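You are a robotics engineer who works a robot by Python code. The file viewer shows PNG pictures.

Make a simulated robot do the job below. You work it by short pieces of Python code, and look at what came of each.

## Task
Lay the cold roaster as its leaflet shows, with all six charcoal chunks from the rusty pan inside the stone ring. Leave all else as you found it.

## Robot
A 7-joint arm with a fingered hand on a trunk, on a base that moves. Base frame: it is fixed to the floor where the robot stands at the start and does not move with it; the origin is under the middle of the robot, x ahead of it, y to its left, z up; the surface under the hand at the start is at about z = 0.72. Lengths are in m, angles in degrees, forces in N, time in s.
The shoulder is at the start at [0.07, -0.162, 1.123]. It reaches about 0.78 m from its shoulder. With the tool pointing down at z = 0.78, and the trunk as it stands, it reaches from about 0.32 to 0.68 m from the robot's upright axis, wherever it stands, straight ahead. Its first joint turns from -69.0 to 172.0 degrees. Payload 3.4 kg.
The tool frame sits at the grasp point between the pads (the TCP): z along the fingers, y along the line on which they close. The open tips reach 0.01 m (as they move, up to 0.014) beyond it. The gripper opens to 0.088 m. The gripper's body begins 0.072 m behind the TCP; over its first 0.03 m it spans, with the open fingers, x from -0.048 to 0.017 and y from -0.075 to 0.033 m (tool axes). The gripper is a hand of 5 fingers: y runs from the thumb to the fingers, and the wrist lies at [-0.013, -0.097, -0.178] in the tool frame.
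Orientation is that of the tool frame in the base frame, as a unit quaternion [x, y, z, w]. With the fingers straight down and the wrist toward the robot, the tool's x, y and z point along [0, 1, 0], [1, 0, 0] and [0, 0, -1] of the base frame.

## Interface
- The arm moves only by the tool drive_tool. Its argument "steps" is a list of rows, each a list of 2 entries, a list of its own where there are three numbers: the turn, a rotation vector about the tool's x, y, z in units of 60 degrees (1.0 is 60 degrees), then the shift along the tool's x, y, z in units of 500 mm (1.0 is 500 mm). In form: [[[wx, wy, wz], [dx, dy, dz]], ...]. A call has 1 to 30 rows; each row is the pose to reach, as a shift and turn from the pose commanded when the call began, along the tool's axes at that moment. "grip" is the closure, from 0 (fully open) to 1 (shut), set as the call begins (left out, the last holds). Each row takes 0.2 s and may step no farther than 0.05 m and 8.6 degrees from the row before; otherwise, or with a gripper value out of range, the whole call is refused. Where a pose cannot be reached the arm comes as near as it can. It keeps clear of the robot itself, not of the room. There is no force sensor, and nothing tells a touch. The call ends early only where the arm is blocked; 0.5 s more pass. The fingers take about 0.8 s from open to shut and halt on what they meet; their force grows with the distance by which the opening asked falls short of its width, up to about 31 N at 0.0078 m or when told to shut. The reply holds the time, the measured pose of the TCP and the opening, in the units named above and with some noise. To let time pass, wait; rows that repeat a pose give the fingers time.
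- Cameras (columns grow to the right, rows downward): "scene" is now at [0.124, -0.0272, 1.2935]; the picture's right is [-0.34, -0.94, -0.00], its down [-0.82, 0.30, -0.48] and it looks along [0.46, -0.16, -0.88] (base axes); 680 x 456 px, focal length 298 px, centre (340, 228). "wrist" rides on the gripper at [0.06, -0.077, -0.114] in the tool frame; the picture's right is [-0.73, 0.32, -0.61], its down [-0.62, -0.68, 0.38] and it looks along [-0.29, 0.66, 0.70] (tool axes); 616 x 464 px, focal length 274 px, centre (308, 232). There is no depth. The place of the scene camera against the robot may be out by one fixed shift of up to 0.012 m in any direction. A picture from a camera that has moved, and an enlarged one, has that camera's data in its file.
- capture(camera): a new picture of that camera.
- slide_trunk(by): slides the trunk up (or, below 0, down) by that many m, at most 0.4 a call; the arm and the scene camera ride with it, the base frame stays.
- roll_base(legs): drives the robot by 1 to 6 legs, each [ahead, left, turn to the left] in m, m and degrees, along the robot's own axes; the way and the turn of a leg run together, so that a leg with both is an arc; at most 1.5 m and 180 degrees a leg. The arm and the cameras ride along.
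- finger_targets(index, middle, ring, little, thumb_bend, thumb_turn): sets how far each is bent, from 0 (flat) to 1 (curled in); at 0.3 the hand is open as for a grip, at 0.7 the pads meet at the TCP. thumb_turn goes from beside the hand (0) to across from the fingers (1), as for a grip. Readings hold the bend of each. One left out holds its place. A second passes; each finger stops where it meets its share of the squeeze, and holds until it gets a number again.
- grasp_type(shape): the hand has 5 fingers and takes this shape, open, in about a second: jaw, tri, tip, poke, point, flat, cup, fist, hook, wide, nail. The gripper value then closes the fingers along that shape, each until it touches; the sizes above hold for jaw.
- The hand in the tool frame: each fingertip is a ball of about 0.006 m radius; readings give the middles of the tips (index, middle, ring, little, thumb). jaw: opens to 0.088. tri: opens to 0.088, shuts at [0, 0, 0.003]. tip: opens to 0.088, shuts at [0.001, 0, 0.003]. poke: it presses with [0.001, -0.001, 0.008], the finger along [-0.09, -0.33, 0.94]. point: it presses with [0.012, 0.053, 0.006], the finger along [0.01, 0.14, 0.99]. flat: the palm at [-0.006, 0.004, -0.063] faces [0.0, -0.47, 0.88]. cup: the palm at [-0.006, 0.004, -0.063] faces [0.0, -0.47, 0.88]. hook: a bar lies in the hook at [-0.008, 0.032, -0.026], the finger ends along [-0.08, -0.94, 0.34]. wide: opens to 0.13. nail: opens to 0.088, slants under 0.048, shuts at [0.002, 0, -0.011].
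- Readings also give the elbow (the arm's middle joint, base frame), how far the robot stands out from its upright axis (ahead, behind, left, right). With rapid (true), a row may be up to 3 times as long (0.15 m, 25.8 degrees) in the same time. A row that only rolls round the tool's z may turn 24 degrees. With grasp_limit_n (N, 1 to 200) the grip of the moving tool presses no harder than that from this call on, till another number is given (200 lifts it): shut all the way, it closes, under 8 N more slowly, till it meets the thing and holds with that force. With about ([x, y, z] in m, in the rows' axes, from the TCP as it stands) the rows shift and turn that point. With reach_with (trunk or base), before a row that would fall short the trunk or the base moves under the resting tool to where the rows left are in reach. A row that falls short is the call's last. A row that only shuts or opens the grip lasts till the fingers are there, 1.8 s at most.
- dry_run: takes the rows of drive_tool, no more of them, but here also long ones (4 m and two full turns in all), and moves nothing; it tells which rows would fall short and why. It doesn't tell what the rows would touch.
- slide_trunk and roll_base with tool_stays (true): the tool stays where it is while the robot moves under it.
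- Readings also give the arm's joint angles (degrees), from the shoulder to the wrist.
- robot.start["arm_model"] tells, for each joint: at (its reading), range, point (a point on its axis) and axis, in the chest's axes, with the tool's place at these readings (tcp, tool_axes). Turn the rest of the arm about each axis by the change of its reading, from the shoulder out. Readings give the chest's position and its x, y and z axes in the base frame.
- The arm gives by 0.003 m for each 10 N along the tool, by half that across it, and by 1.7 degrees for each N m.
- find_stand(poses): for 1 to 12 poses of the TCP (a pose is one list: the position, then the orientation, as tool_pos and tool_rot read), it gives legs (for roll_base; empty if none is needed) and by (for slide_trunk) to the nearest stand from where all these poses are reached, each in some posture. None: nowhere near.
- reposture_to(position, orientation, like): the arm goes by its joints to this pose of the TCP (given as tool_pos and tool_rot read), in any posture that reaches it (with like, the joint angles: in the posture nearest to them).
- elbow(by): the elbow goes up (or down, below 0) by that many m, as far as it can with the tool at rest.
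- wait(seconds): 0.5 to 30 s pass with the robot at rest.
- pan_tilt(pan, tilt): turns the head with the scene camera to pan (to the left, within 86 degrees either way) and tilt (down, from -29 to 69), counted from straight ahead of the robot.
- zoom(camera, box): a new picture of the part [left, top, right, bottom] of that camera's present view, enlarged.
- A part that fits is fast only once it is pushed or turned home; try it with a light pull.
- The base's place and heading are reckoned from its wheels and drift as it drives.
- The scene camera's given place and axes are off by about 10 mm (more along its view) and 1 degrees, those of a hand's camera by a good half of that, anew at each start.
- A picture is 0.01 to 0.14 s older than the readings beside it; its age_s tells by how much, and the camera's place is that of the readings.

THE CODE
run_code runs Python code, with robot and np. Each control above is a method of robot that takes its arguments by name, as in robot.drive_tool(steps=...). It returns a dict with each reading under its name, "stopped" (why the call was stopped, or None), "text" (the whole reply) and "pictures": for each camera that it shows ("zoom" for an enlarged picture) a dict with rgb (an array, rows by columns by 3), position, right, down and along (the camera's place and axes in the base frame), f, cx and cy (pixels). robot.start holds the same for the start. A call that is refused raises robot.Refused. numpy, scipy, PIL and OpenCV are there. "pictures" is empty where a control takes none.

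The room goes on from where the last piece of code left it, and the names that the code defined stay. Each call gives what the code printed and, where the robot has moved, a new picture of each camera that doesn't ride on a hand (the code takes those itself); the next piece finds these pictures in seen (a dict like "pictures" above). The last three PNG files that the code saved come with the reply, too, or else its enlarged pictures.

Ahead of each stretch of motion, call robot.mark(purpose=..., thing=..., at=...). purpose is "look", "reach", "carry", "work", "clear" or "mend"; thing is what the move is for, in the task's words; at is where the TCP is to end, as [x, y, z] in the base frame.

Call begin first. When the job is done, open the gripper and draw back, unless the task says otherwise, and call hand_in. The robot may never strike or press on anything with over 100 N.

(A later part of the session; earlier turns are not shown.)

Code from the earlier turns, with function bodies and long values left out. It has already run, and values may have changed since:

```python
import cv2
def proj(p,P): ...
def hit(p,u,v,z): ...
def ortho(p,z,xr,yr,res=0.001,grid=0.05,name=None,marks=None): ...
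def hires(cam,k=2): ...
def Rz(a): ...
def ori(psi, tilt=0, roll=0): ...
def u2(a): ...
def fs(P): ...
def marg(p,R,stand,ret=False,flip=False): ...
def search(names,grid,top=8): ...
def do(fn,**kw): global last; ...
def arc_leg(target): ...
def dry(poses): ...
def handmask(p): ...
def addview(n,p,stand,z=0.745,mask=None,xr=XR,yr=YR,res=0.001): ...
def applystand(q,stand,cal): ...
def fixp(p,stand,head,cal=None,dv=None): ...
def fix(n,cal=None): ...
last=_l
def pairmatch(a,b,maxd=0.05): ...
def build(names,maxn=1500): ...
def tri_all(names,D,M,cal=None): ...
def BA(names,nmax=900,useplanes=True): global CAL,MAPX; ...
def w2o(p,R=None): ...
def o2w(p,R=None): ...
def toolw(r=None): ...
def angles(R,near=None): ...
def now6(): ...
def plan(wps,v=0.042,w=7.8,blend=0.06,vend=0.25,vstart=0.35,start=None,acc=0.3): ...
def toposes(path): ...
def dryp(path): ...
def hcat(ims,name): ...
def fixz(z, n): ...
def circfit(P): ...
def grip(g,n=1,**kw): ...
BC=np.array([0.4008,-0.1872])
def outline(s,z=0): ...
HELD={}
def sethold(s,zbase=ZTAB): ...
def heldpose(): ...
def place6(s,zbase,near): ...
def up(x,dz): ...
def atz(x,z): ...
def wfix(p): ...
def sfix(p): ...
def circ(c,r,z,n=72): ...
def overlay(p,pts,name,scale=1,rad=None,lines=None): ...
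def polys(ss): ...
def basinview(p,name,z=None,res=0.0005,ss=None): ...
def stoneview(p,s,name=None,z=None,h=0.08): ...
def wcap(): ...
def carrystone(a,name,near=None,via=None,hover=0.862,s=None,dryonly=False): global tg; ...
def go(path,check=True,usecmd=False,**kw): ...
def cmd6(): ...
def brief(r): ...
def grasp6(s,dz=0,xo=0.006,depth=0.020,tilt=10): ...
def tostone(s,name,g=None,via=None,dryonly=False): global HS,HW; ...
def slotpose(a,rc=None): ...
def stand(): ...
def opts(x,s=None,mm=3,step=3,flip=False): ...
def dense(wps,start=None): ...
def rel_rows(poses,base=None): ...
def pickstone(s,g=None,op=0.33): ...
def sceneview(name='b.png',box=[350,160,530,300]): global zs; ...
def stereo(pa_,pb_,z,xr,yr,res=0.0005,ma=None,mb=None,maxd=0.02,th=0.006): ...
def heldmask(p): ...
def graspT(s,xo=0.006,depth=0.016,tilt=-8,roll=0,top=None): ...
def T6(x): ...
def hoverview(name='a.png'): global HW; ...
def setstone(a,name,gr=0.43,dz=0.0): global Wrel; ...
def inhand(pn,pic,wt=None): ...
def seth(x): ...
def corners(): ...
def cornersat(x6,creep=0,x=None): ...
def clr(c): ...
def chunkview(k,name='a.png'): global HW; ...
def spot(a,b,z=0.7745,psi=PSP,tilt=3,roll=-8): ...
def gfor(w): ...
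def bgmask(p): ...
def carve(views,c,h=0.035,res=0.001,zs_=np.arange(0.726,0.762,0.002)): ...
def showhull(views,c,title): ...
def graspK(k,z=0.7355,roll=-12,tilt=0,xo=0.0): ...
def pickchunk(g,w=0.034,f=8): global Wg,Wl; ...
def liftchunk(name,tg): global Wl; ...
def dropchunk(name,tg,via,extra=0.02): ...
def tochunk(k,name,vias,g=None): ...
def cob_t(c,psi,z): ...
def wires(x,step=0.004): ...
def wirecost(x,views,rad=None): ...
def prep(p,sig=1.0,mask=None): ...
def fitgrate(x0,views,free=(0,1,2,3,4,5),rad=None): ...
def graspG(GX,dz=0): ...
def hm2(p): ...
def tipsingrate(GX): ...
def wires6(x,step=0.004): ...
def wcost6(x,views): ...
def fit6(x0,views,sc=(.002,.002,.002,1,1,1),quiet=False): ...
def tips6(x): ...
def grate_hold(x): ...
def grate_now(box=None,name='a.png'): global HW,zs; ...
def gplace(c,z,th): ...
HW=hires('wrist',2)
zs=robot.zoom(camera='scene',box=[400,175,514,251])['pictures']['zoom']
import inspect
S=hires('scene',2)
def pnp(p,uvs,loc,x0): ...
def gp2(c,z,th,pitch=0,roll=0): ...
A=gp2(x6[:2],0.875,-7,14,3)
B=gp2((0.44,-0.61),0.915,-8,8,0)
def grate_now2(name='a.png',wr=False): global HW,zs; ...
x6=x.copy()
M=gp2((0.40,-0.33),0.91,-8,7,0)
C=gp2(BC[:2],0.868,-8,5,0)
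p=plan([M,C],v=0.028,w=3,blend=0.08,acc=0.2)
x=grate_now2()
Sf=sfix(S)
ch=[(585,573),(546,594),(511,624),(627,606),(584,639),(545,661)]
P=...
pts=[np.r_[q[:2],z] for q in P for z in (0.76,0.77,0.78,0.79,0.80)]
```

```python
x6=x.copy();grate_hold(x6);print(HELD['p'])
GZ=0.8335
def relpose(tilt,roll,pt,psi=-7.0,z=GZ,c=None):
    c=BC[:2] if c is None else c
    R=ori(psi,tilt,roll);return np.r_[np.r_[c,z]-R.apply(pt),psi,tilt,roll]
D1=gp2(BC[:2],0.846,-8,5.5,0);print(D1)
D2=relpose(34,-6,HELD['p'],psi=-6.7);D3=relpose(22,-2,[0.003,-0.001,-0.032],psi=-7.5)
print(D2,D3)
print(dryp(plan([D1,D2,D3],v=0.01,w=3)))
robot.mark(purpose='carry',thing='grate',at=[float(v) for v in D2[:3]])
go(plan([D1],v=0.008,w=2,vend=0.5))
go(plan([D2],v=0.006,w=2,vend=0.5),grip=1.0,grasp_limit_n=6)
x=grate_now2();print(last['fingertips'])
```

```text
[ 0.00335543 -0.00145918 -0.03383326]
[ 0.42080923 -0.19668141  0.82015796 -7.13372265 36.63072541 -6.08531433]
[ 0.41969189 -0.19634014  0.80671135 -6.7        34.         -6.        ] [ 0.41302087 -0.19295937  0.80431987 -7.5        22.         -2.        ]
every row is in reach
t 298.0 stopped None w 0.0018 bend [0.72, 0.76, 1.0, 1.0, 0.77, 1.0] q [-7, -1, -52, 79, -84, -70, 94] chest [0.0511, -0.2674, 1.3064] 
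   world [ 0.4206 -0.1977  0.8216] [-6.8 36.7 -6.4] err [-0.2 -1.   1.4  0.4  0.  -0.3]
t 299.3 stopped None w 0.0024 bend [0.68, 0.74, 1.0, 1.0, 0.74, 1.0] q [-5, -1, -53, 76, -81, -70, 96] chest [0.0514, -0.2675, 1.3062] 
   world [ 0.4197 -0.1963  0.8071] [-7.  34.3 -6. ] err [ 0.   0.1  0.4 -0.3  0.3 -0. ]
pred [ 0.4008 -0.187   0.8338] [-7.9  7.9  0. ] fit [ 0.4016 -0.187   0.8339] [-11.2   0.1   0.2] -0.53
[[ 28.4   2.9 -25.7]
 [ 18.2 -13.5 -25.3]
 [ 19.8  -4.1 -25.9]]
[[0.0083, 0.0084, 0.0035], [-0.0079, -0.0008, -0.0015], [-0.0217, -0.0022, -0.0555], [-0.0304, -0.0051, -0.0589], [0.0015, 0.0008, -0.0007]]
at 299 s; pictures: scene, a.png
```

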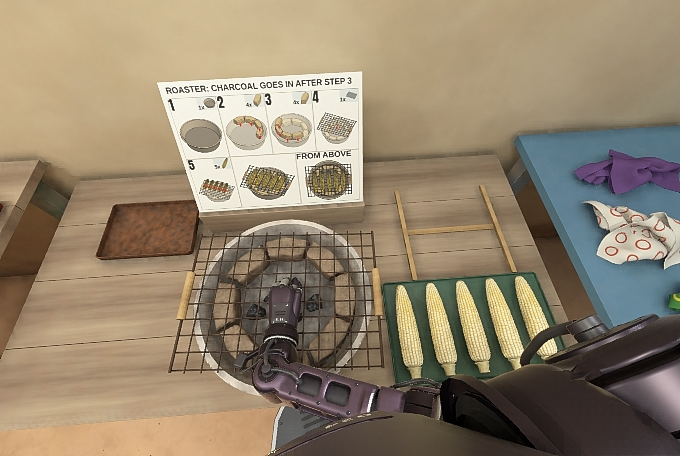

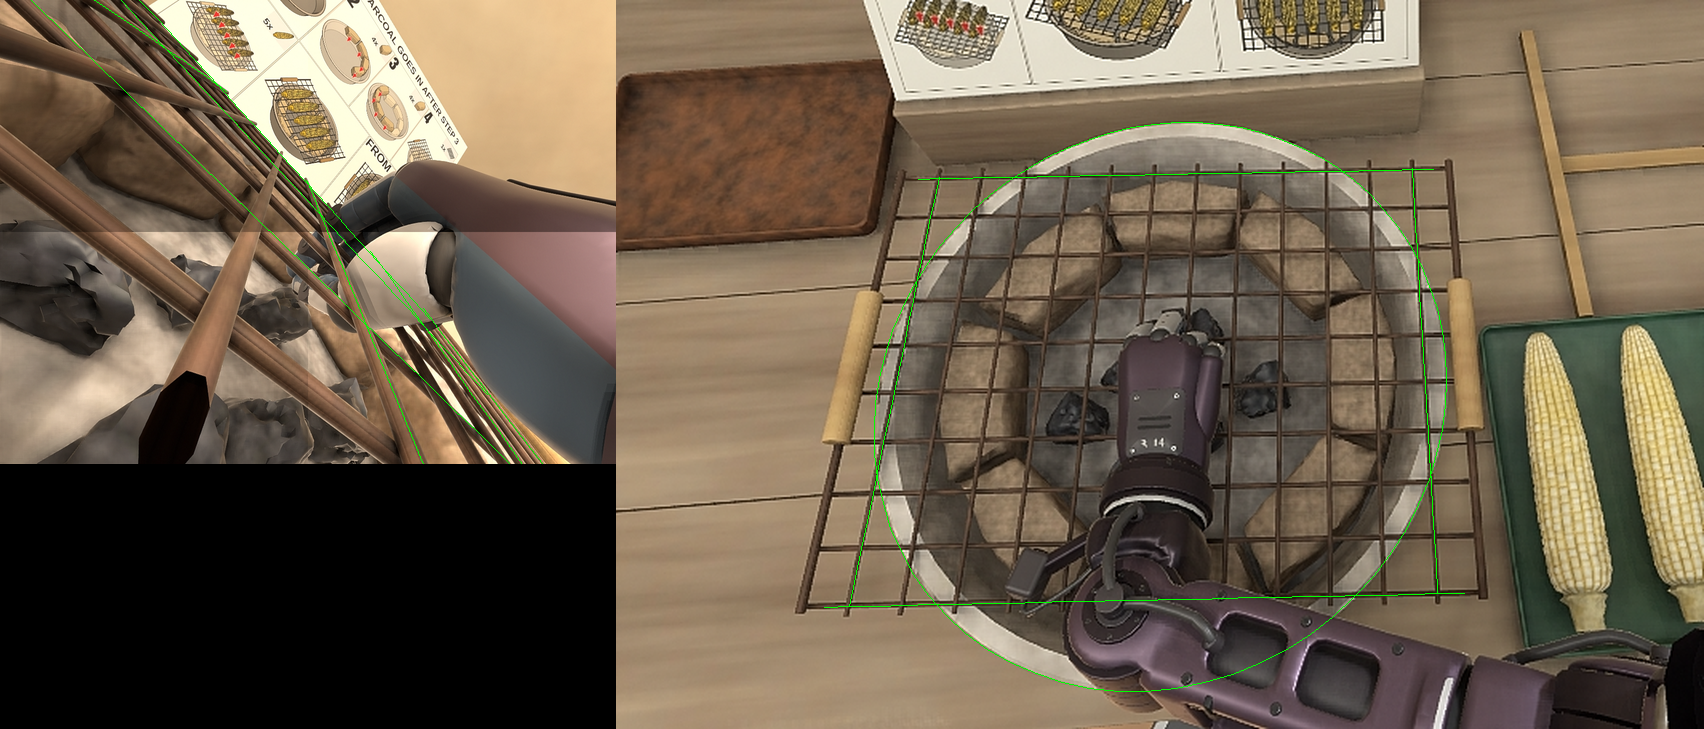

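```python
x6=x.copy();c=x6[:2]
D3=relpose(20,-2,[0.003,-0.001,-0.032],psi=-8,c=c)
robot.mark(purpose='clear',thing='grate',at=[float(c[0]),float(c[1]),0.87])
go(plan([D3],v=0.008,w=4.5,vend=0.6),grip=0.95,grasp_limit_n=4)
x=grate_now2('b.png') if False else None
def grate_flat(x0,name='a.png'):
    global HW,zs
    HW=hires('wrist',2);zs=robot.zoom(camera='scene',box=[130,190,450,405])['pictures']['zoom']
    V=[prep(sfix(zs),1.2)];o=[fit6(x0+[0,0,0,dy,dp,0],V,quiet=True) for dy in (-3,0,3) for dp in (0,5)]
    x,c=min(o,key=lambda r:r[1]);print('fit',x[:3].round(4),x[3:].round(1),round(c,2));print((tips6(x)[[0,1,4]]*1e3).round(1))
    Lw,Tw,_,_=wires6(x,0.016);hcat([overlay(wfix(HW),[],None,0.6,lines=Lw[::3]+Tw[::3]),overlay(sfix(zs),[],None,1.3,lines=Lw[::9]+Tw[::11]+[circ(BC,0.191,0.831)])],name);return x
x=grate_flat(x6);print(last['fingertips'])
```

```text
t 300.9 stopped None w 0.0056 bend [0.65, 0.73, 1.0, 1.0, 0.74, 1.0] q [-8, -1, -48, 88, -64, -66, 80] chest [0.0515, -0.2679, 1.3058] 
   world [ 0.4122 -0.1916  0.8047] [-7.9 20.6 -2. ] err [-0.6  1.1  0.8  0.1  0.6 -0. ]
fit [ 0.4017 -0.1864  0.8335] [-11.2   0.    0.1] -0.53
[[ 21.9   5.9 -28.9]
 [ 12.3 -10.5 -27.4]
 [  7.5  -2.1 -32. ]]
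[[0.0085, 0.0103, 0.0037], [-0.0075, 0.001, -0.0008], [-0.0207, -0.003, -0.0554], [-0.0304, -0.0051, -0.0589], [0.0013, -0.0047, 0.0017]]
at 301 s; pictures: scene, a.png
```

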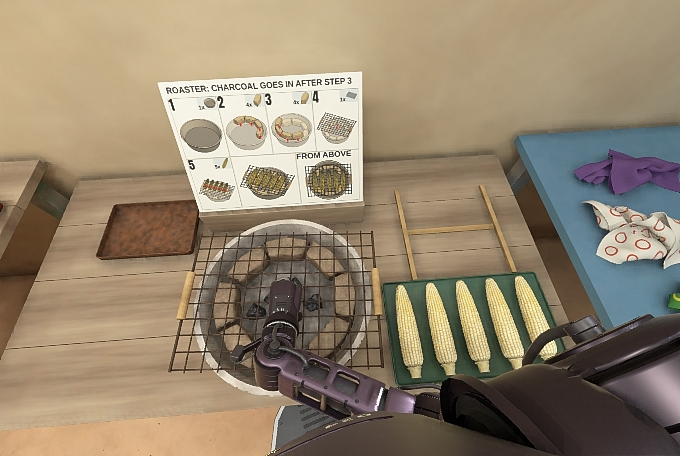

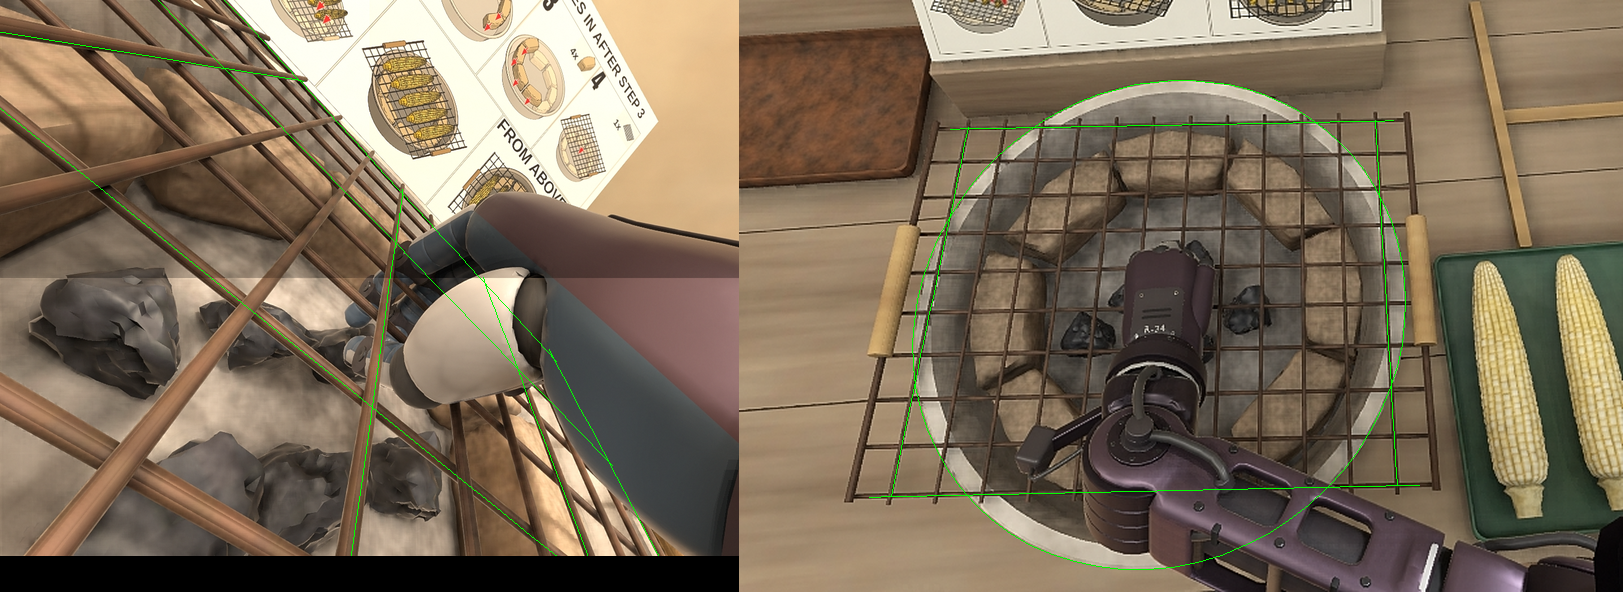

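```python
x6=x.copy();c=x6[:2]
E1=relpose(8,0,[0.001,0,-0.017],psi=-10.5,c=c)
E2=relpose(3,0,[0.0,0,0.002],psi=-11,c=c)
E3=relpose(2,0,[0.0,0,0.035],psi=-11,c=c)
print(dryp(plan([E1,E2,E3],v=0.008,w=4)))
go(plan([E1],v=0.007,w=4,vstart=0.2,vend=0.7),grip=0.70,grasp_limit_n=20);print(last['fingertips'],(tips6(x6)[[0,1,4]]*1e3).round(1))
x=grate_flat(x6)
```

```text
every row is in reach
t 302.3 stopped None w 0.0273 bend [0.58, 0.58, 0.95, 0.96, 0.58, 1.0] q [-7, -2, -44, 96, -46, -73, 68] chest [0.0511, -0.2674, 1.3057] 
   world [ 0.404  -0.1873  0.8156] [-10.3   7.1   0.3] err [ 0.2  0.5 -1.1  0.2 -0.9  0.3]
[[0.0072, 0.0189, 0.0035], [-0.0069, 0.0191, 0.003], [-0.0211, -0.0062, -0.0477], [-0.0303, -0.0078, -0.0516], [0.0, -0.0192, 0.0019]] [[ 21.5   7.1 -19. ]
 [ 21.9  -7.  -18.5]
 [-16.4  -0.8 -22.1]]
fit [ 0.402  -0.1865  0.8336] [-11.2   0.    0.2] -0.5
[[ 21.2   7.  -19.1]
 [ 21.6  -7.1 -18.6]
 [-16.7  -0.8 -22.3]]
at 302 s; pictures: scene, a.png
```

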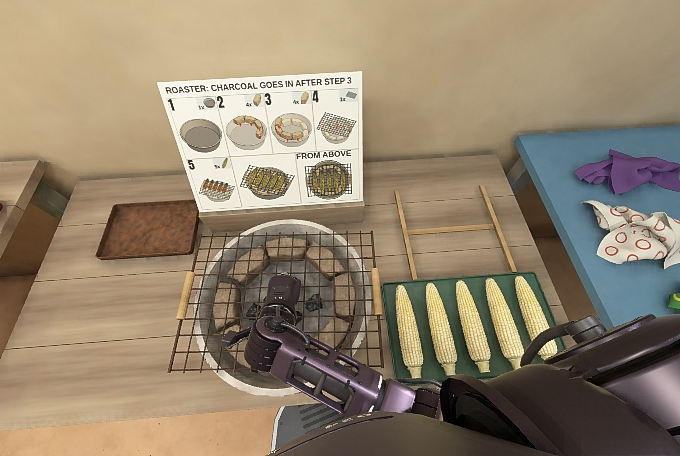

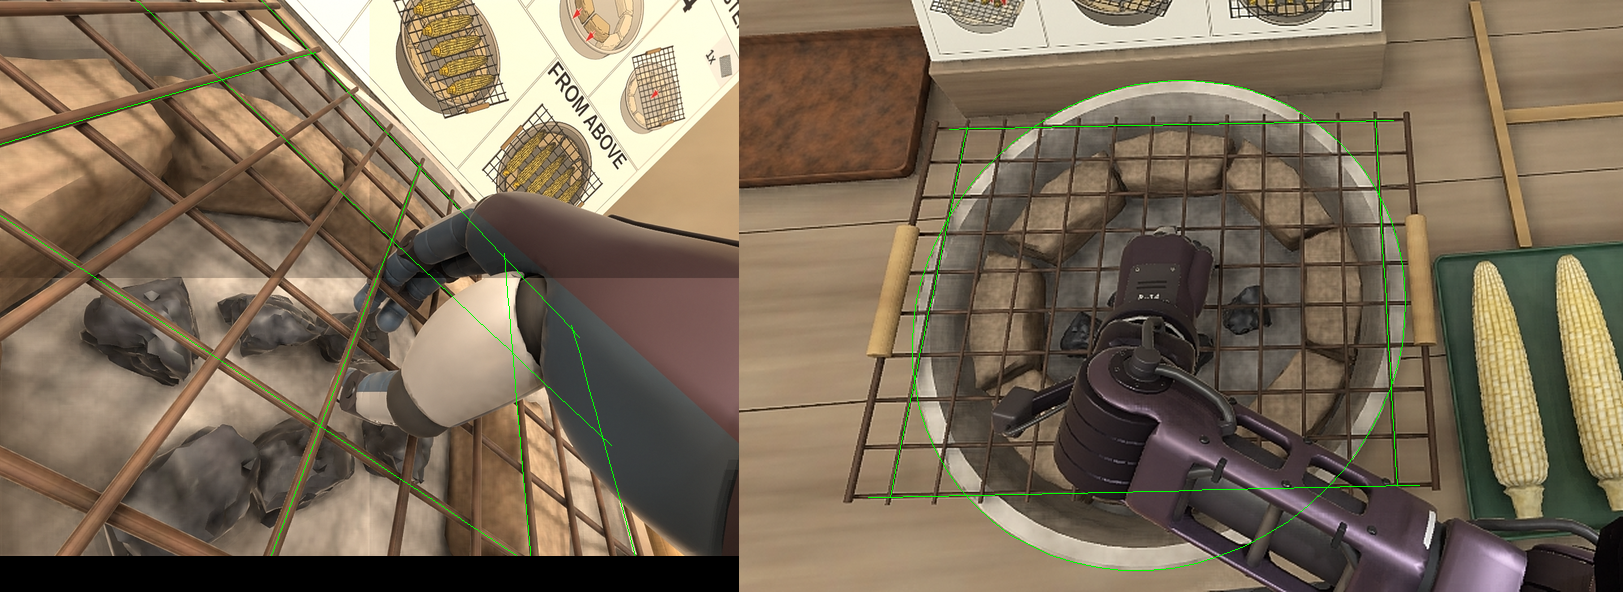

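```python
x6=x.copy();c=x6[:2]
E2=relpose(5,0,[0.0,0,0.004],psi=-11,c=c)
E3=relpose(6,0,[0.0,0,0.045],psi=-9,c=c)
go(plan([E2,E3],v=0.012,w=4,vstart=0.15,vend=0.7,blend=0.005,acc=0.15),grip=0.50);print(last['fingertips'],(tips6(x6)[[0,1,4]]*1e3).round(1))
x=grate_flat(x6);x6=x.copy()
S=hires('scene',2);Sf=sfix(S)
ortho(Sf,0.748,(0.10,0.46),(-0.86,-0.36),res=0.0005,name='b.png')
```

```text
t 304.6 stopped None w 0.0444 bend [0.5, 0.5, 0.95, 0.96, 0.5, 1.0] q [-9, -4, -42, 110, -45, -81, 54] chest [0.0508, -0.2672, 1.3062] 
   world [ 0.3974 -0.1868  0.8781] [-9.1  5.9 -0.1] err [ 0.  -1.1 -0.2 -0.1 -0.1 -0.1]
[[0.0066, 0.0276, 0.0027], [-0.0076, 0.0281, 0.003], [-0.0211, -0.0062, -0.0477], [-0.0303, -0.0078, -0.0516], [0.0, -0.0287, 0.0028]] [[ 23.    6.5  44.7]
 [ 24.   -7.7  44.5]
 [-32.7  -2.1  38.7]]
fit [ 0.4021 -0.1865  0.8335] [-11.2   0.    0.2] -0.49
[[ 22.9   6.5  44.7]
 [ 24.   -7.7  44.5]
 [-32.8  -2.2  38.8]]
at 305 s; pictures: scene, a.png, b.png
```

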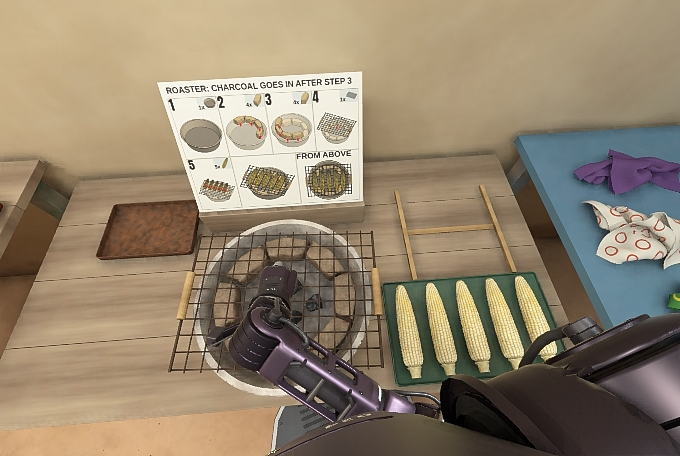

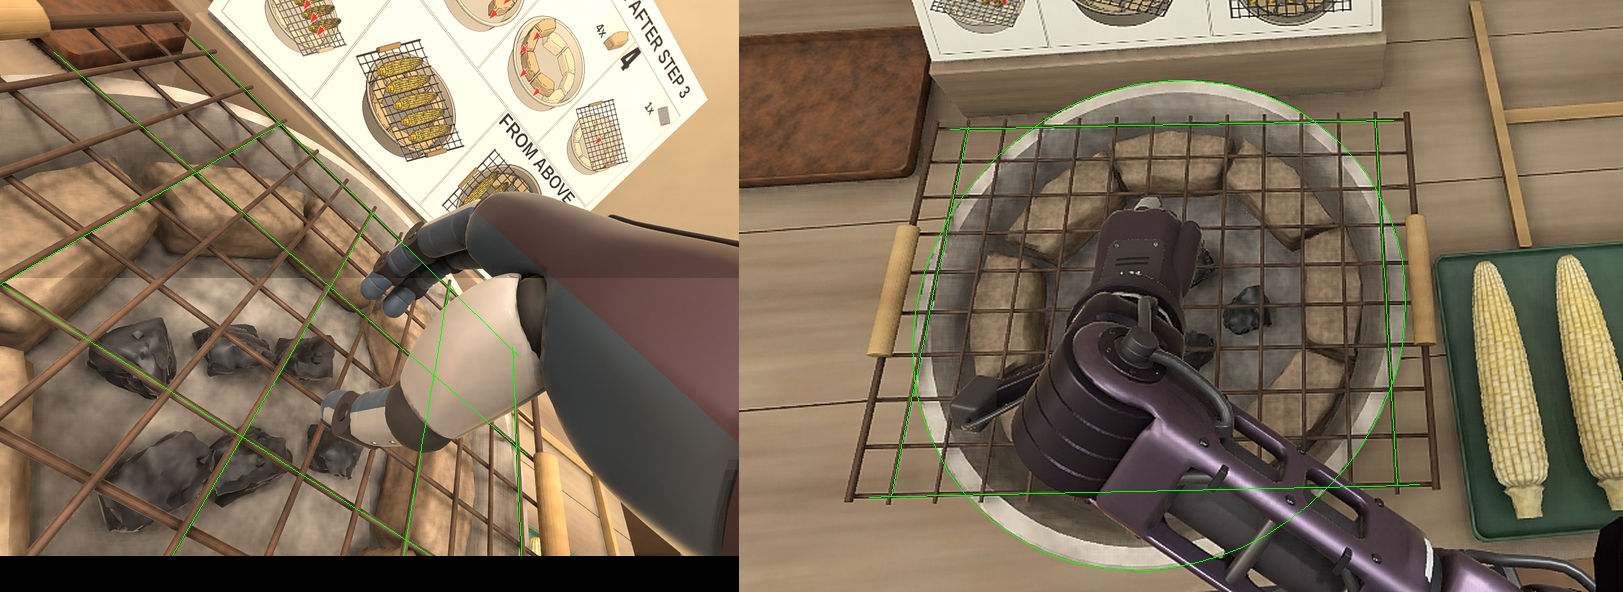

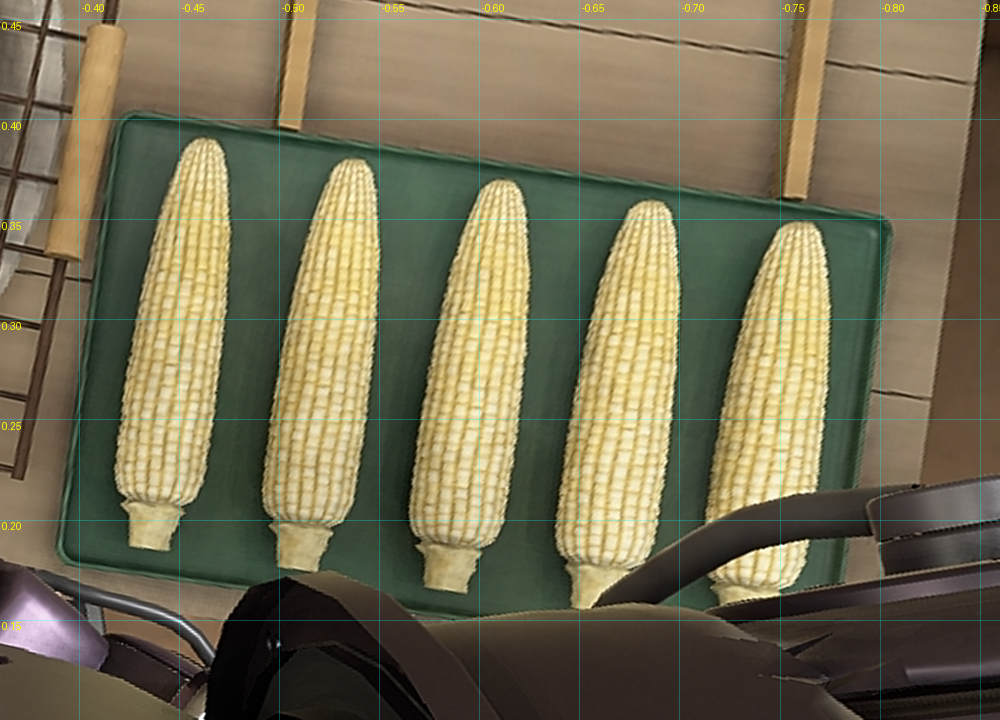

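```python
GR=x6.copy()
# slat stand shift
for nm,(u,v) in dict(before_near=(824,540),before_far=(791,368),now_near=(827,557),now_far=(795,383)).items(): print(nm,np.array(hit(Sf,u,v,0.733)).round(3))
# cob profiles from ortho
def cobs_from(p,z,res=0.0005,xr=(0.10,0.46),yr=(-0.86,-0.36)):
    im=np.array(ortho(p,z,xr,yr,res=res,grid=0)).astype(float)
    m=((im[...,0]>110)&(im[...,0]>im[...,2]*1.12)&(im[...,1]>0.83*im[...,0])).astype(np.uint8)
    m=cv2.morphologyEx(m,cv2.MORPH_CLOSE,np.ones((5,5)));m=cv2.morphologyEx(m,cv2.MORPH_OPEN,np.ones((9,9)))
    n,lab,st,_=cv2.connectedComponentsWithStats(m);o=[]
    for k in range(1,n):
        if st[k,4]*res*res<0.004 or st[k,4]*res*res>0.011: continue
        r,c=np.nonzero(lab==k);P=np.c_[xr[1]-r*res,yr[1]-c*res];mu=P.mean(0);d=np.linalg.svd(P-mu,full_matrices=False)[2][0];d*=np.sign(d[0])
        s=(P-mu)@d;t=(P-mu)@[-d[1],d[0]];b=np.arange(s.min(),s.max(),0.005);w=np.array([np.ptp(t[(s>=a)&(s<a+0.005)]) for a in b])
        com=((b+0.0025)*w**2).sum()/(w**2).sum()
        o.append(dict(tip=mu+d*s.max(),end=mu+d*s.min(),com=mu+d*com,h=np.degrees(np.arctan2(d[1],d[0])),w=w,L=np.ptp(s),fromtip=s.max()-com))
    return sorted(o,key=lambda q:-q['com'][1])
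CB=cobs_from(Sf,0.745)
for q in CB: print(q['tip'].round(3),q['com'].round(4),round(q['h'],1),round(q['L'],3),round(q['fromtip'],3),(q['w'][::3]*1e3).round())
e1=np.array(u2(GR[3]))[:2];e2=np.array(u2(GR[3]+90))[:2]
SL=[GR[:2]+e2*k*0.064 for k in (2,1,0,-1,-2)]
cg=[(0.285,-0.447),(0.275,-0.521),(0.265,-0.596),(0.254,-0.669),(0.244,-0.743)]
for st in [(0.0506,-0.2668,8.2,1.306),(0.0506,-0.2668,8.2,1.25),(0.0506,-0.2668,8.2,1.36),(0.0,-0.275,8.2,1.306),(0,-0.34,10,1.3),(0.04,-0.3,0,1.3)]:
    for tl in (0,10):
        print(st,tl,[int(marg(np.r_[c,z],ori(82,tl,0),st)) for z in (0.745,0.89) for c in cg],[int(marg(np.r_[c,0.858],ori(79,tl,0),st)) for c in SL])
```

```text
before_near [ 0.427 -0.51   0.733]
before_far [ 0.702 -0.551  0.733]
now_near [ 0.404 -0.506  0.733]
now_far [ 0.674 -0.549  0.733]
[ 0.392 -0.464] [ 0.2827 -0.4485] -8.0 0.208 0.11 [20. 29. 42. 45. 46. 46. 46. 45. 44. 42. 39. 36. 30. 23.]
[ 0.44  -0.417] [ 0.4333 -0.4651] 81.6 0.085 0.049 [53. 62. 60. 57. 53. 42.]
[ 0.382 -0.539] [ 0.2726 -0.5232] -8.0 0.209 0.11 [21. 27. 44. 46. 47. 47. 47. 46. 45. 42. 39. 37. 31. 24.]
[ 0.371 -0.613] [ 0.2619 -0.5977] -8.1 0.209 0.11 [21. 30. 46. 48. 48. 49. 48. 48. 47. 44. 41. 38. 32. 25.]
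[ 0.361 -0.688] [ 0.2524 -0.6723] -8.4 0.21 0.109 [12. 26. 48. 51. 50. 51. 51. 50. 48. 46. 43. 40. 34. 27.]
[ 0.35  -0.765] [ 0.2664 -0.7496] -10.5 0.157 0.085 [10. 39. 53. 52. 50. 50. 47. 43. 38. 33. 22.]
(0.0506, -0.2668, 8.2, 1.306) 0 [48, 46, 37, 26, -99, 16, 15, 3, -90, 1] [32, 43, 38, 32, 28]
(0.0506, -0.2668, 8.2, 1.306) 10 [46, 36, 24, 8, -99, 22, 14, 10, 6, 3] [37, 47, 39, 33, 31]
(0.0506, -0.2668, 8.2, 1.25) 0 [34, 42, 26, 23, 14, 6, -90, -90, -90, -90] [35, 38, 29, 22, 18]
(0.0506, -0.2668, 8.2, 1.25) 10 [42, 31, 27, 15, -99, 12, -90, -90, -90, -90] [39, 37, 28, 23, 20]
(0.0506, -0.2668, 8.2, 1.36) 0 [57, 46, 33, 1, -99, 27, 34, 16, 14, 16] [29, 41, 49, 43, 39]
(0.0506, -0.2668, 8.2, 1.36) 10 [41, 31, 10, -99, -99, 33, 23, 17, 17, 0] [33, 45, 51, 46, 43]
(0.0, -0.275, 8.2, 1.306) 0 [54, 48, 37, 24, -99, 21, 29, 16, 12, 11] [28, 41, 47, 42, 37]
(0.0, -0.275, 8.2, 1.306) 10 [45, 35, 24, 2, -99, 27, 23, 17, 12, 3] [33, 45, 49, 43, 40]
(0, -0.34, 10, 1.3) 0 [47, 51, 47, 36, 24, 15, 19, 18, 10, -90] [18, 31, 43, 44, 37]
(0, -0.34, 10, 1.3) 10 [54, 44, 34, 23, 3, 20, 26, 18, 12, 8] [23, 36, 48, 44, 38]
(0.04, -0.3, 0, 1.3) 0 [47, 52, 44, 33, 19, 15, 21, 20, 15, 12] [16, 29, 41, 39, 33]
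(0.04, -0.3, 0, 1.3) 10 [53, 42, 31, 18, -99, 20, 27, 21, 16, 12] [21, 34, 45, 40, 35]
at 305 s; pictures: none, as the robot has not moved
```

```python
COB=[np.array(v) for v in [(0.2827,-0.4485),(0.2726,-0.5232),(0.2619,-0.5977),(0.2520,-0.6720),(0.2415,-0.7465)]]
d8=np.array(u2(-8))[:2]
def cobpose(k,z=0.745,tilt=5): return np.r_[COB[k]-0.004*d8,z,82,tilt,0]
def slotpose(k,z=0.858,tilt=5): return np.r_[SL[k]-0.010*e1,z,GR[3]+90,tilt,0]
G=cobpose(0)
W=[np.r_[0.33,-0.33,0.905,45,6,0],np.r_[G[0],G[1]-0.012,0.895,80,8,0],np.r_[G[0],G[1]-0.004,0.795,82,6,0]]
p=plan(W,blend=0.05);print(len(p),dryp(p))
print(dryp(plan(W+[G,atz(G,0.89) if False else np.r_[G[:2],0.895,G[3:]],slotpose(0,0.895),slotpose(0)])))
```

```text
16 would fall short: row 12 (row 12: the arm can't take that pose from this posture; short by 0.015 m and 4.0 degrees; another posture of the arm reaches the last pose; with reach_with the robot looks for a place from which the rows are in reach)
would fall short: row 12 (row 12: the arm can't take that pose from this posture; short by 0.016 m and 4.0 degrees; another posture of the arm reaches the last pose; with reach_with the robot looks for a place from which the rows are in reach)
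at 305 s; pictures: scene
```

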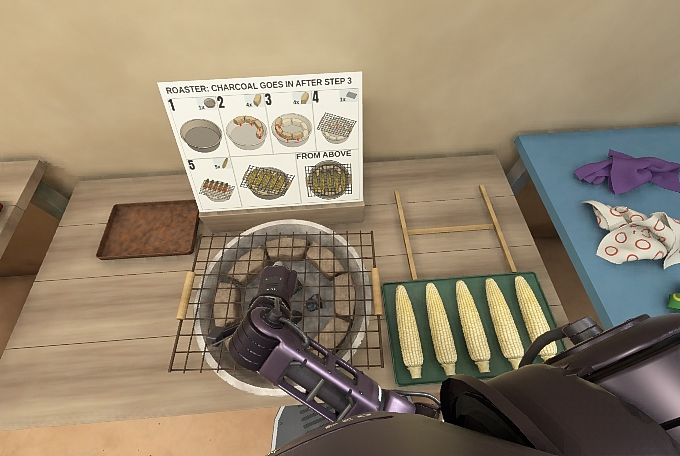

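```python
def cobpath(k,tl=3):
    G=cobpose(k,tilt=tl);P=slotpose(k,tilt=tl)
    y1=-0.47
    a=np.r_[G[:2],0.80 if k else 0.86,G[3:]]
    b=np.r_[max(G[0]+0.05,0.31) if k else G[0]+0.015,y1+(0.04 if k==0 else 0),0.893,81,tl,0]
    return [G,a,b,np.r_[P[:2],0.893,P[3:]],P]
import itertools,time
t0=time.time();res=[]
for bx,by,h,cz in itertools.product((0.05,0.02,-0.01),(-0.2668,-0.30,-0.33),(8.2,0,-8),(1.28,1.306,1.33)):
    m=[[marg(q[:3],ori(*q[3:]),(bx,by,h,cz)) for q in cobpath(k,0 if k>2 else 5)] for k in (0,3,4)]
    res.append((np.min(m),bx,by,h,cz,np.array(m).astype(int).tolist()))
res.sort(key=lambda r:-r[0]);print(time.time()-t0)
for r in res[:10]: print(r)
for r in res:
    if r[1]==0.05 and r[2]==-0.2668: print(r)
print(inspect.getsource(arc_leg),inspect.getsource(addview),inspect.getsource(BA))
```

```text
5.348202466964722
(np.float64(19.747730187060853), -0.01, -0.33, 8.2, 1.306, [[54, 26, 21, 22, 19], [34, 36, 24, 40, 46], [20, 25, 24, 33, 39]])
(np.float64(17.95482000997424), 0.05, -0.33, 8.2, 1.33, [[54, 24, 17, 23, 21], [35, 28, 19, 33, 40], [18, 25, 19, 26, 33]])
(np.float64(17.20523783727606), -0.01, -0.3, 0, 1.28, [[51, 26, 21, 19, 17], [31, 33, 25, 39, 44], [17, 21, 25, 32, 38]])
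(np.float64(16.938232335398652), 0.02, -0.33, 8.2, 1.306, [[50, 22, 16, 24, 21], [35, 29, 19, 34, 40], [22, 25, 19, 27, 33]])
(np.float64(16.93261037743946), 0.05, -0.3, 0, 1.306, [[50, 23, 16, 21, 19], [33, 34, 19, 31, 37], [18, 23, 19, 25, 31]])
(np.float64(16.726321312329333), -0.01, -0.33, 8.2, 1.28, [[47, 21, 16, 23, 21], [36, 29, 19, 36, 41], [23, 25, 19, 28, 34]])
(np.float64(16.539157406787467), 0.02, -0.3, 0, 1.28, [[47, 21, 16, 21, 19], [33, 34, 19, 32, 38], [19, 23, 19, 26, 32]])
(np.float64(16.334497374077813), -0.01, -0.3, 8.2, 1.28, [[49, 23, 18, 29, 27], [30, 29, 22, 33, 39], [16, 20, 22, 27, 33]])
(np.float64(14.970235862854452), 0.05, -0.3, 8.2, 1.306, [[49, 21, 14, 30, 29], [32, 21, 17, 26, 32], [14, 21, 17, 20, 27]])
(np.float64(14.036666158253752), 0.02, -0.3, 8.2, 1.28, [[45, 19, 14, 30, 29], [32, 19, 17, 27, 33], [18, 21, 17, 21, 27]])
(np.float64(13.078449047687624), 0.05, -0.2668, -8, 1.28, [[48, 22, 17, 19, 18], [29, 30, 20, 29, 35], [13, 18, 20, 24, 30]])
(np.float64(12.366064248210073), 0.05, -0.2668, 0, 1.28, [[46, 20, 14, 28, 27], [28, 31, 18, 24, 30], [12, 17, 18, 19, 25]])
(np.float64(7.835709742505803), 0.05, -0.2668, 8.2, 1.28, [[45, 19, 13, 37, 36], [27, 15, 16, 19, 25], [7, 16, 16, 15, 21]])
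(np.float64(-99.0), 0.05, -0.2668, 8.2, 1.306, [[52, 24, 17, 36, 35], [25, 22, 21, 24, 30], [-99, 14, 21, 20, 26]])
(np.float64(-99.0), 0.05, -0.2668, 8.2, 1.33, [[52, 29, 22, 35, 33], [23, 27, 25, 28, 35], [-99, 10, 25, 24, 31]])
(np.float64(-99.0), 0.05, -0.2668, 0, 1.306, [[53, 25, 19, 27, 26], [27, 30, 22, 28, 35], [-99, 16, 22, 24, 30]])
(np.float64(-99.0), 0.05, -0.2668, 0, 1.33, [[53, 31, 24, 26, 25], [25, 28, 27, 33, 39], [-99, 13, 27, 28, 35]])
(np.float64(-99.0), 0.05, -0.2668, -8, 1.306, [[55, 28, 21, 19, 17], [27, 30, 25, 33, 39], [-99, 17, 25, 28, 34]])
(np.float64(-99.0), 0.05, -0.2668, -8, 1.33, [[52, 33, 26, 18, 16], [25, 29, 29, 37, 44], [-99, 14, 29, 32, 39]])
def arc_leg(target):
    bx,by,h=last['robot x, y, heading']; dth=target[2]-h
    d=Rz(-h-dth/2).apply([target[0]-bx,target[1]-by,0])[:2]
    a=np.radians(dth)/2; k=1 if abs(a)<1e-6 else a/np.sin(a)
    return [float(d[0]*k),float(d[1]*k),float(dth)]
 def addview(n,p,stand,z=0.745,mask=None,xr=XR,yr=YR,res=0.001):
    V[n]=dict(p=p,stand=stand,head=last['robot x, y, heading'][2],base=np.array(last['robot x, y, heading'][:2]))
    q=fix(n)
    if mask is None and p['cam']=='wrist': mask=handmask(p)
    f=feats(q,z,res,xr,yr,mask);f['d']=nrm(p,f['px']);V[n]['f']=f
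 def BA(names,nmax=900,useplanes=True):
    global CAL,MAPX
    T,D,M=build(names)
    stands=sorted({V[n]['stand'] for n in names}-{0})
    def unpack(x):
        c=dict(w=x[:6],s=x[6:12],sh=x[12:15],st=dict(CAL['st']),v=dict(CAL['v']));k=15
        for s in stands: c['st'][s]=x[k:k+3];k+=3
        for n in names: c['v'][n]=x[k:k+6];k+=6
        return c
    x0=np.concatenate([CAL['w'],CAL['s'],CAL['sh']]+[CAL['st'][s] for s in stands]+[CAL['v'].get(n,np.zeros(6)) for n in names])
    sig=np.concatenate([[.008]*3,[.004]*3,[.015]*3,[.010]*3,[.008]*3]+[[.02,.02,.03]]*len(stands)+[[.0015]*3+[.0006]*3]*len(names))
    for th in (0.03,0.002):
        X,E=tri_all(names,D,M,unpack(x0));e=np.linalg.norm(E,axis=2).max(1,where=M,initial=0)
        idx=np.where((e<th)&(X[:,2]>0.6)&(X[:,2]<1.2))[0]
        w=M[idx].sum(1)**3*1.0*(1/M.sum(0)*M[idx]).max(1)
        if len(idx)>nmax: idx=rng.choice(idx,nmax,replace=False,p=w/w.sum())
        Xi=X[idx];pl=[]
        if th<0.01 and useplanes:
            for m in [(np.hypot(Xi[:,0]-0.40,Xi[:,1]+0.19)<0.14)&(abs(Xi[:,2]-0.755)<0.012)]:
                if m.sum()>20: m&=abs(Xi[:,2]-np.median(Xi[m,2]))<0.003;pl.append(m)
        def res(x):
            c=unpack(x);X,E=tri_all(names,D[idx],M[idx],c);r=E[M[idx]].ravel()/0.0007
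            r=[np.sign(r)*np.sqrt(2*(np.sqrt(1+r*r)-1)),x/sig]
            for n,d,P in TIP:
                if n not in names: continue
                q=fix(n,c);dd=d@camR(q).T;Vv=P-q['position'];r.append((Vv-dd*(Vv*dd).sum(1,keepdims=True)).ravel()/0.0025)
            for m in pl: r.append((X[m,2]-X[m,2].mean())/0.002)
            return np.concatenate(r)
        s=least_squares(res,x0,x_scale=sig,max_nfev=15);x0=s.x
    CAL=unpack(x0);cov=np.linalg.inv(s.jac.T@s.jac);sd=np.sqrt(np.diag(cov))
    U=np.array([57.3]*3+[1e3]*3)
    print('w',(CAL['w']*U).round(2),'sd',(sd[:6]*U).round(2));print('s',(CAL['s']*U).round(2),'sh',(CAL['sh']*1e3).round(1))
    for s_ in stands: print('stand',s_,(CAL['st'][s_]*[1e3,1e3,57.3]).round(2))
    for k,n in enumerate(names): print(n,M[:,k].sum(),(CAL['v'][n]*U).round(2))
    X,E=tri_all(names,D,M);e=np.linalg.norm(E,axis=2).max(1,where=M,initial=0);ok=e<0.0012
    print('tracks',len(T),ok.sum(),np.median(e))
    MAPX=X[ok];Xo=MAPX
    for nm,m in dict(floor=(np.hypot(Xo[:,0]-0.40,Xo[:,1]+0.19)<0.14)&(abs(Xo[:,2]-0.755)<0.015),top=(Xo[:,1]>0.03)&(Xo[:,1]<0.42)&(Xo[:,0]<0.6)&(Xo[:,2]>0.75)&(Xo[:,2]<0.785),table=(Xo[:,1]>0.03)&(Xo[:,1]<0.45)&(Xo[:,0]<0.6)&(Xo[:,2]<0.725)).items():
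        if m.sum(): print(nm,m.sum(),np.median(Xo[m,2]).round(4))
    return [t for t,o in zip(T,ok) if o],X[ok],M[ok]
at 305 s; pictures: none, as the robot has not moved
```

```python
G=cobpose(0)
W=[np.r_[0.355,-0.33,0.882,45,6,0],np.r_[G[0]+0.012,G[1]-0.012,0.876,80,8,0],np.r_[G[0],G[1]-0.003,0.795,82,6,0]]
p=plan(W,blend=[0.06,0.025]);print(len(p),dryp(p));print(p.round(3))
print(dryp(plan(W+cobpath(0,5),blend=0.025)))
```

```text
16 every row is in reach
[[ 3.9400e-01 -1.9700e-01  8.7800e-01 -5.3240e+00  5.9470e+00 -8.2000e-02]
 [ 3.9000e-01 -2.1300e-01  8.7900e-01  7.4800e-01  5.9530e+00 -7.2000e-02]
 [ 3.8400e-01 -2.3300e-01  8.7900e-01  8.3640e+00  5.9610e+00 -6.0000e-02]
 [ 3.7800e-01 -2.5300e-01  8.8000e-01  1.6028e+01  5.9690e+00 -4.7000e-02]
 [ 3.7200e-01 -2.7400e-01  8.8000e-01  2.3692e+01  5.9780e+00 -3.5000e-02]
 [ 3.6600e-01 -2.9400e-01  8.8100e-01  3.1357e+01  5.9860e+00 -2.2000e-02]
 [ 3.5900e-01 -3.1500e-01  8.8100e-01  3.9021e+01  6.0280e+00 -1.1000e-02]
 [ 3.5000e-01 -3.3800e-01  8.8100e-01  4.6683e+01  6.2090e+00 -3.0000e-03]
 [ 3.3800e-01 -3.6500e-01  8.8000e-01  5.4340e+01  6.5380e+00 -0.0000e+00]
 [ 3.2400e-01 -3.9300e-01  8.7900e-01  6.1992e+01  6.9710e+00  0.0000e+00]
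 [ 3.1000e-01 -4.2100e-01  8.7800e-01  6.9639e+01  7.4080e+00  0.0000e+00]
 [ 2.9700e-01 -4.4700e-01  8.7600e-01  7.6628e+01  7.7930e+00  0.0000e+00]
 [ 2.8700e-01 -4.5700e-01  8.5200e-01  8.0579e+01  7.4160e+00  0.0000e+00]
 [ 2.8400e-01 -4.5500e-01  8.2700e-01  8.1204e+01  6.7960e+00  0.0000e+00]
 [ 2.8100e-01 -4.5200e-01  8.0800e-01  8.1676e+01  6.3240e+00  0.0000e+00]
 [ 2.7900e-01 -4.5100e-01  7.9500e-01  8.2000e+01  6.0000e+00  0.0000e+00]]
every row is in reach
at 305 s; pictures: scene
```

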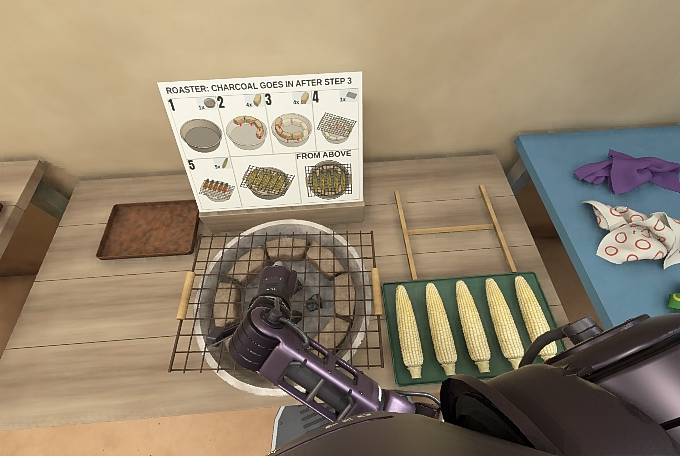

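```python
robot.mark(purpose='reach',thing='first cob',at=[float(v) for v in G[:3]])
do('grasp_type',shape='jaw')
p=plan(W,blend=[0.06,0.025])
go(p,grip=0.32,grasp_limit_n=15)
print(last['fingertips'])
def cobaxis(k,z=0.745): return np.array([np.r_[COB[k]+d8*s,z] for s in np.linspace(-0.098,0.11,14)])
def coblook(ks,name='a.png',z=0.745):
    global HW
    HW=hires('wrist',2);wf=wfix(HW);n8=np.r_[u2(82)[:2],0]
    L=[]
    for k in ks:
        ax=cobaxis(k,z);L.append(ax)
        for s,r in ((-0.06,0.023),(0,0.022),(0.05,0.019)):
            a=np.linspace(0,2*np.pi,25)[:,None];L.append(np.r_[COB[k]+d8*s,z]+r*(np.cos(a)*n8+np.sin(a)*np.array([0,0,1])))
    p,R=toolw()
    overlay(wf,list(p+R.apply(last['fingertips'])),name,1,lines=L)
coblook([0,1])
```

```text
t 305.5 stopped None w 0.0817 bend [0.32, 0.3, 0.36, 0.43, 0.34, 0.98] q [-9, -4, -42, 110, -45, -81, 54] chest [0.0508, -0.2671, 1.3061] 
t 309.9 stopped None w 0.0594 bend [0.43, 0.43, 0.42, 0.45, 0.43, 0.99] q [40, 70, -118, 104, 41, 11, -13] chest [0.052, -0.2699, 1.3071] 
   world [ 0.2791 -0.4503  0.7949] [82.   6.1  0.1] err [ 0.4  0.7 -0.1 -0.   0.1  0.1]
[[0.0054, 0.0356, 0.0034], [-0.0085, 0.0349, 0.003], [-0.0233, 0.037, -0.0001], [-0.034, 0.0353, -0.0097], [0.0003, -0.0355, 0.0035]]
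at 310 s; pictures: scene, a.png
```

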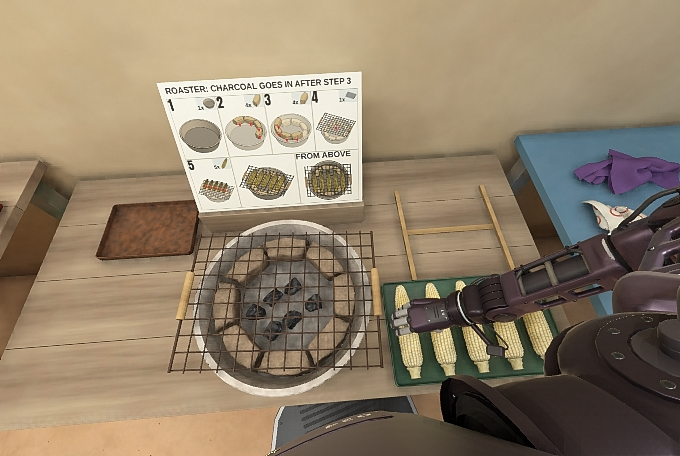

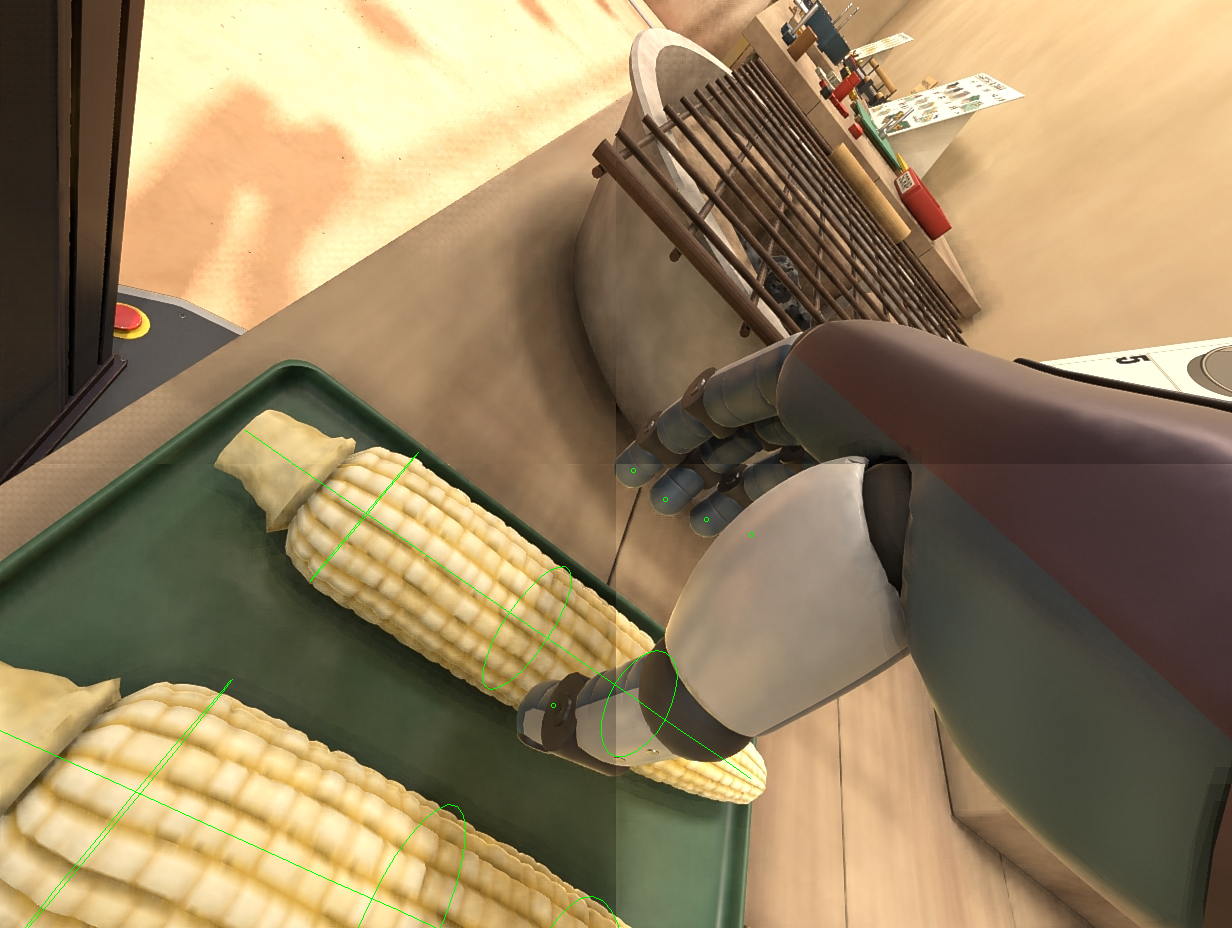

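```python
for k in range(5): COB[k]=COB[k]+np.array([0.001,-0.0008])
G=cobpose(0,z=0.7445,tilt=4)
go(plan([G],v=0.022))
grip(1.0,n=1,grasp_limit_n=15)
coblook([0],z=0.7435)
```

```text
t 311.2 stopped None w 0.0594 bend [0.43, 0.43, 0.42, 0.45, 0.43, 0.99] q [33, 62, -114, 92, 43, 13, -14] chest [0.0521, -0.2697, 1.3071] 
   world [ 0.281  -0.4495  0.7437] [82.1  3.9  0. ] err [ 1.3 -0.7 -0.8  0.1 -0.1  0. ]
t 313.6 stopped None w 0.0342 bend [0.54, 0.54, 0.54, 0.52, 0.55, 1.0] q [33, 62, -114, 93, 43, 12, -14] chest [0.0522, -0.2699, 1.3071] 
   tips [[0.0056, 0.0225, 0.0032], [-0.0098, 0.024, 0.0041], [-0.0228, 0.0241, -0.0003], [-0.0357, 0.0277, -0.01], [0.0011, -0.0247, 0.0033]]
at 314 s; pictures: scene, a.png
```

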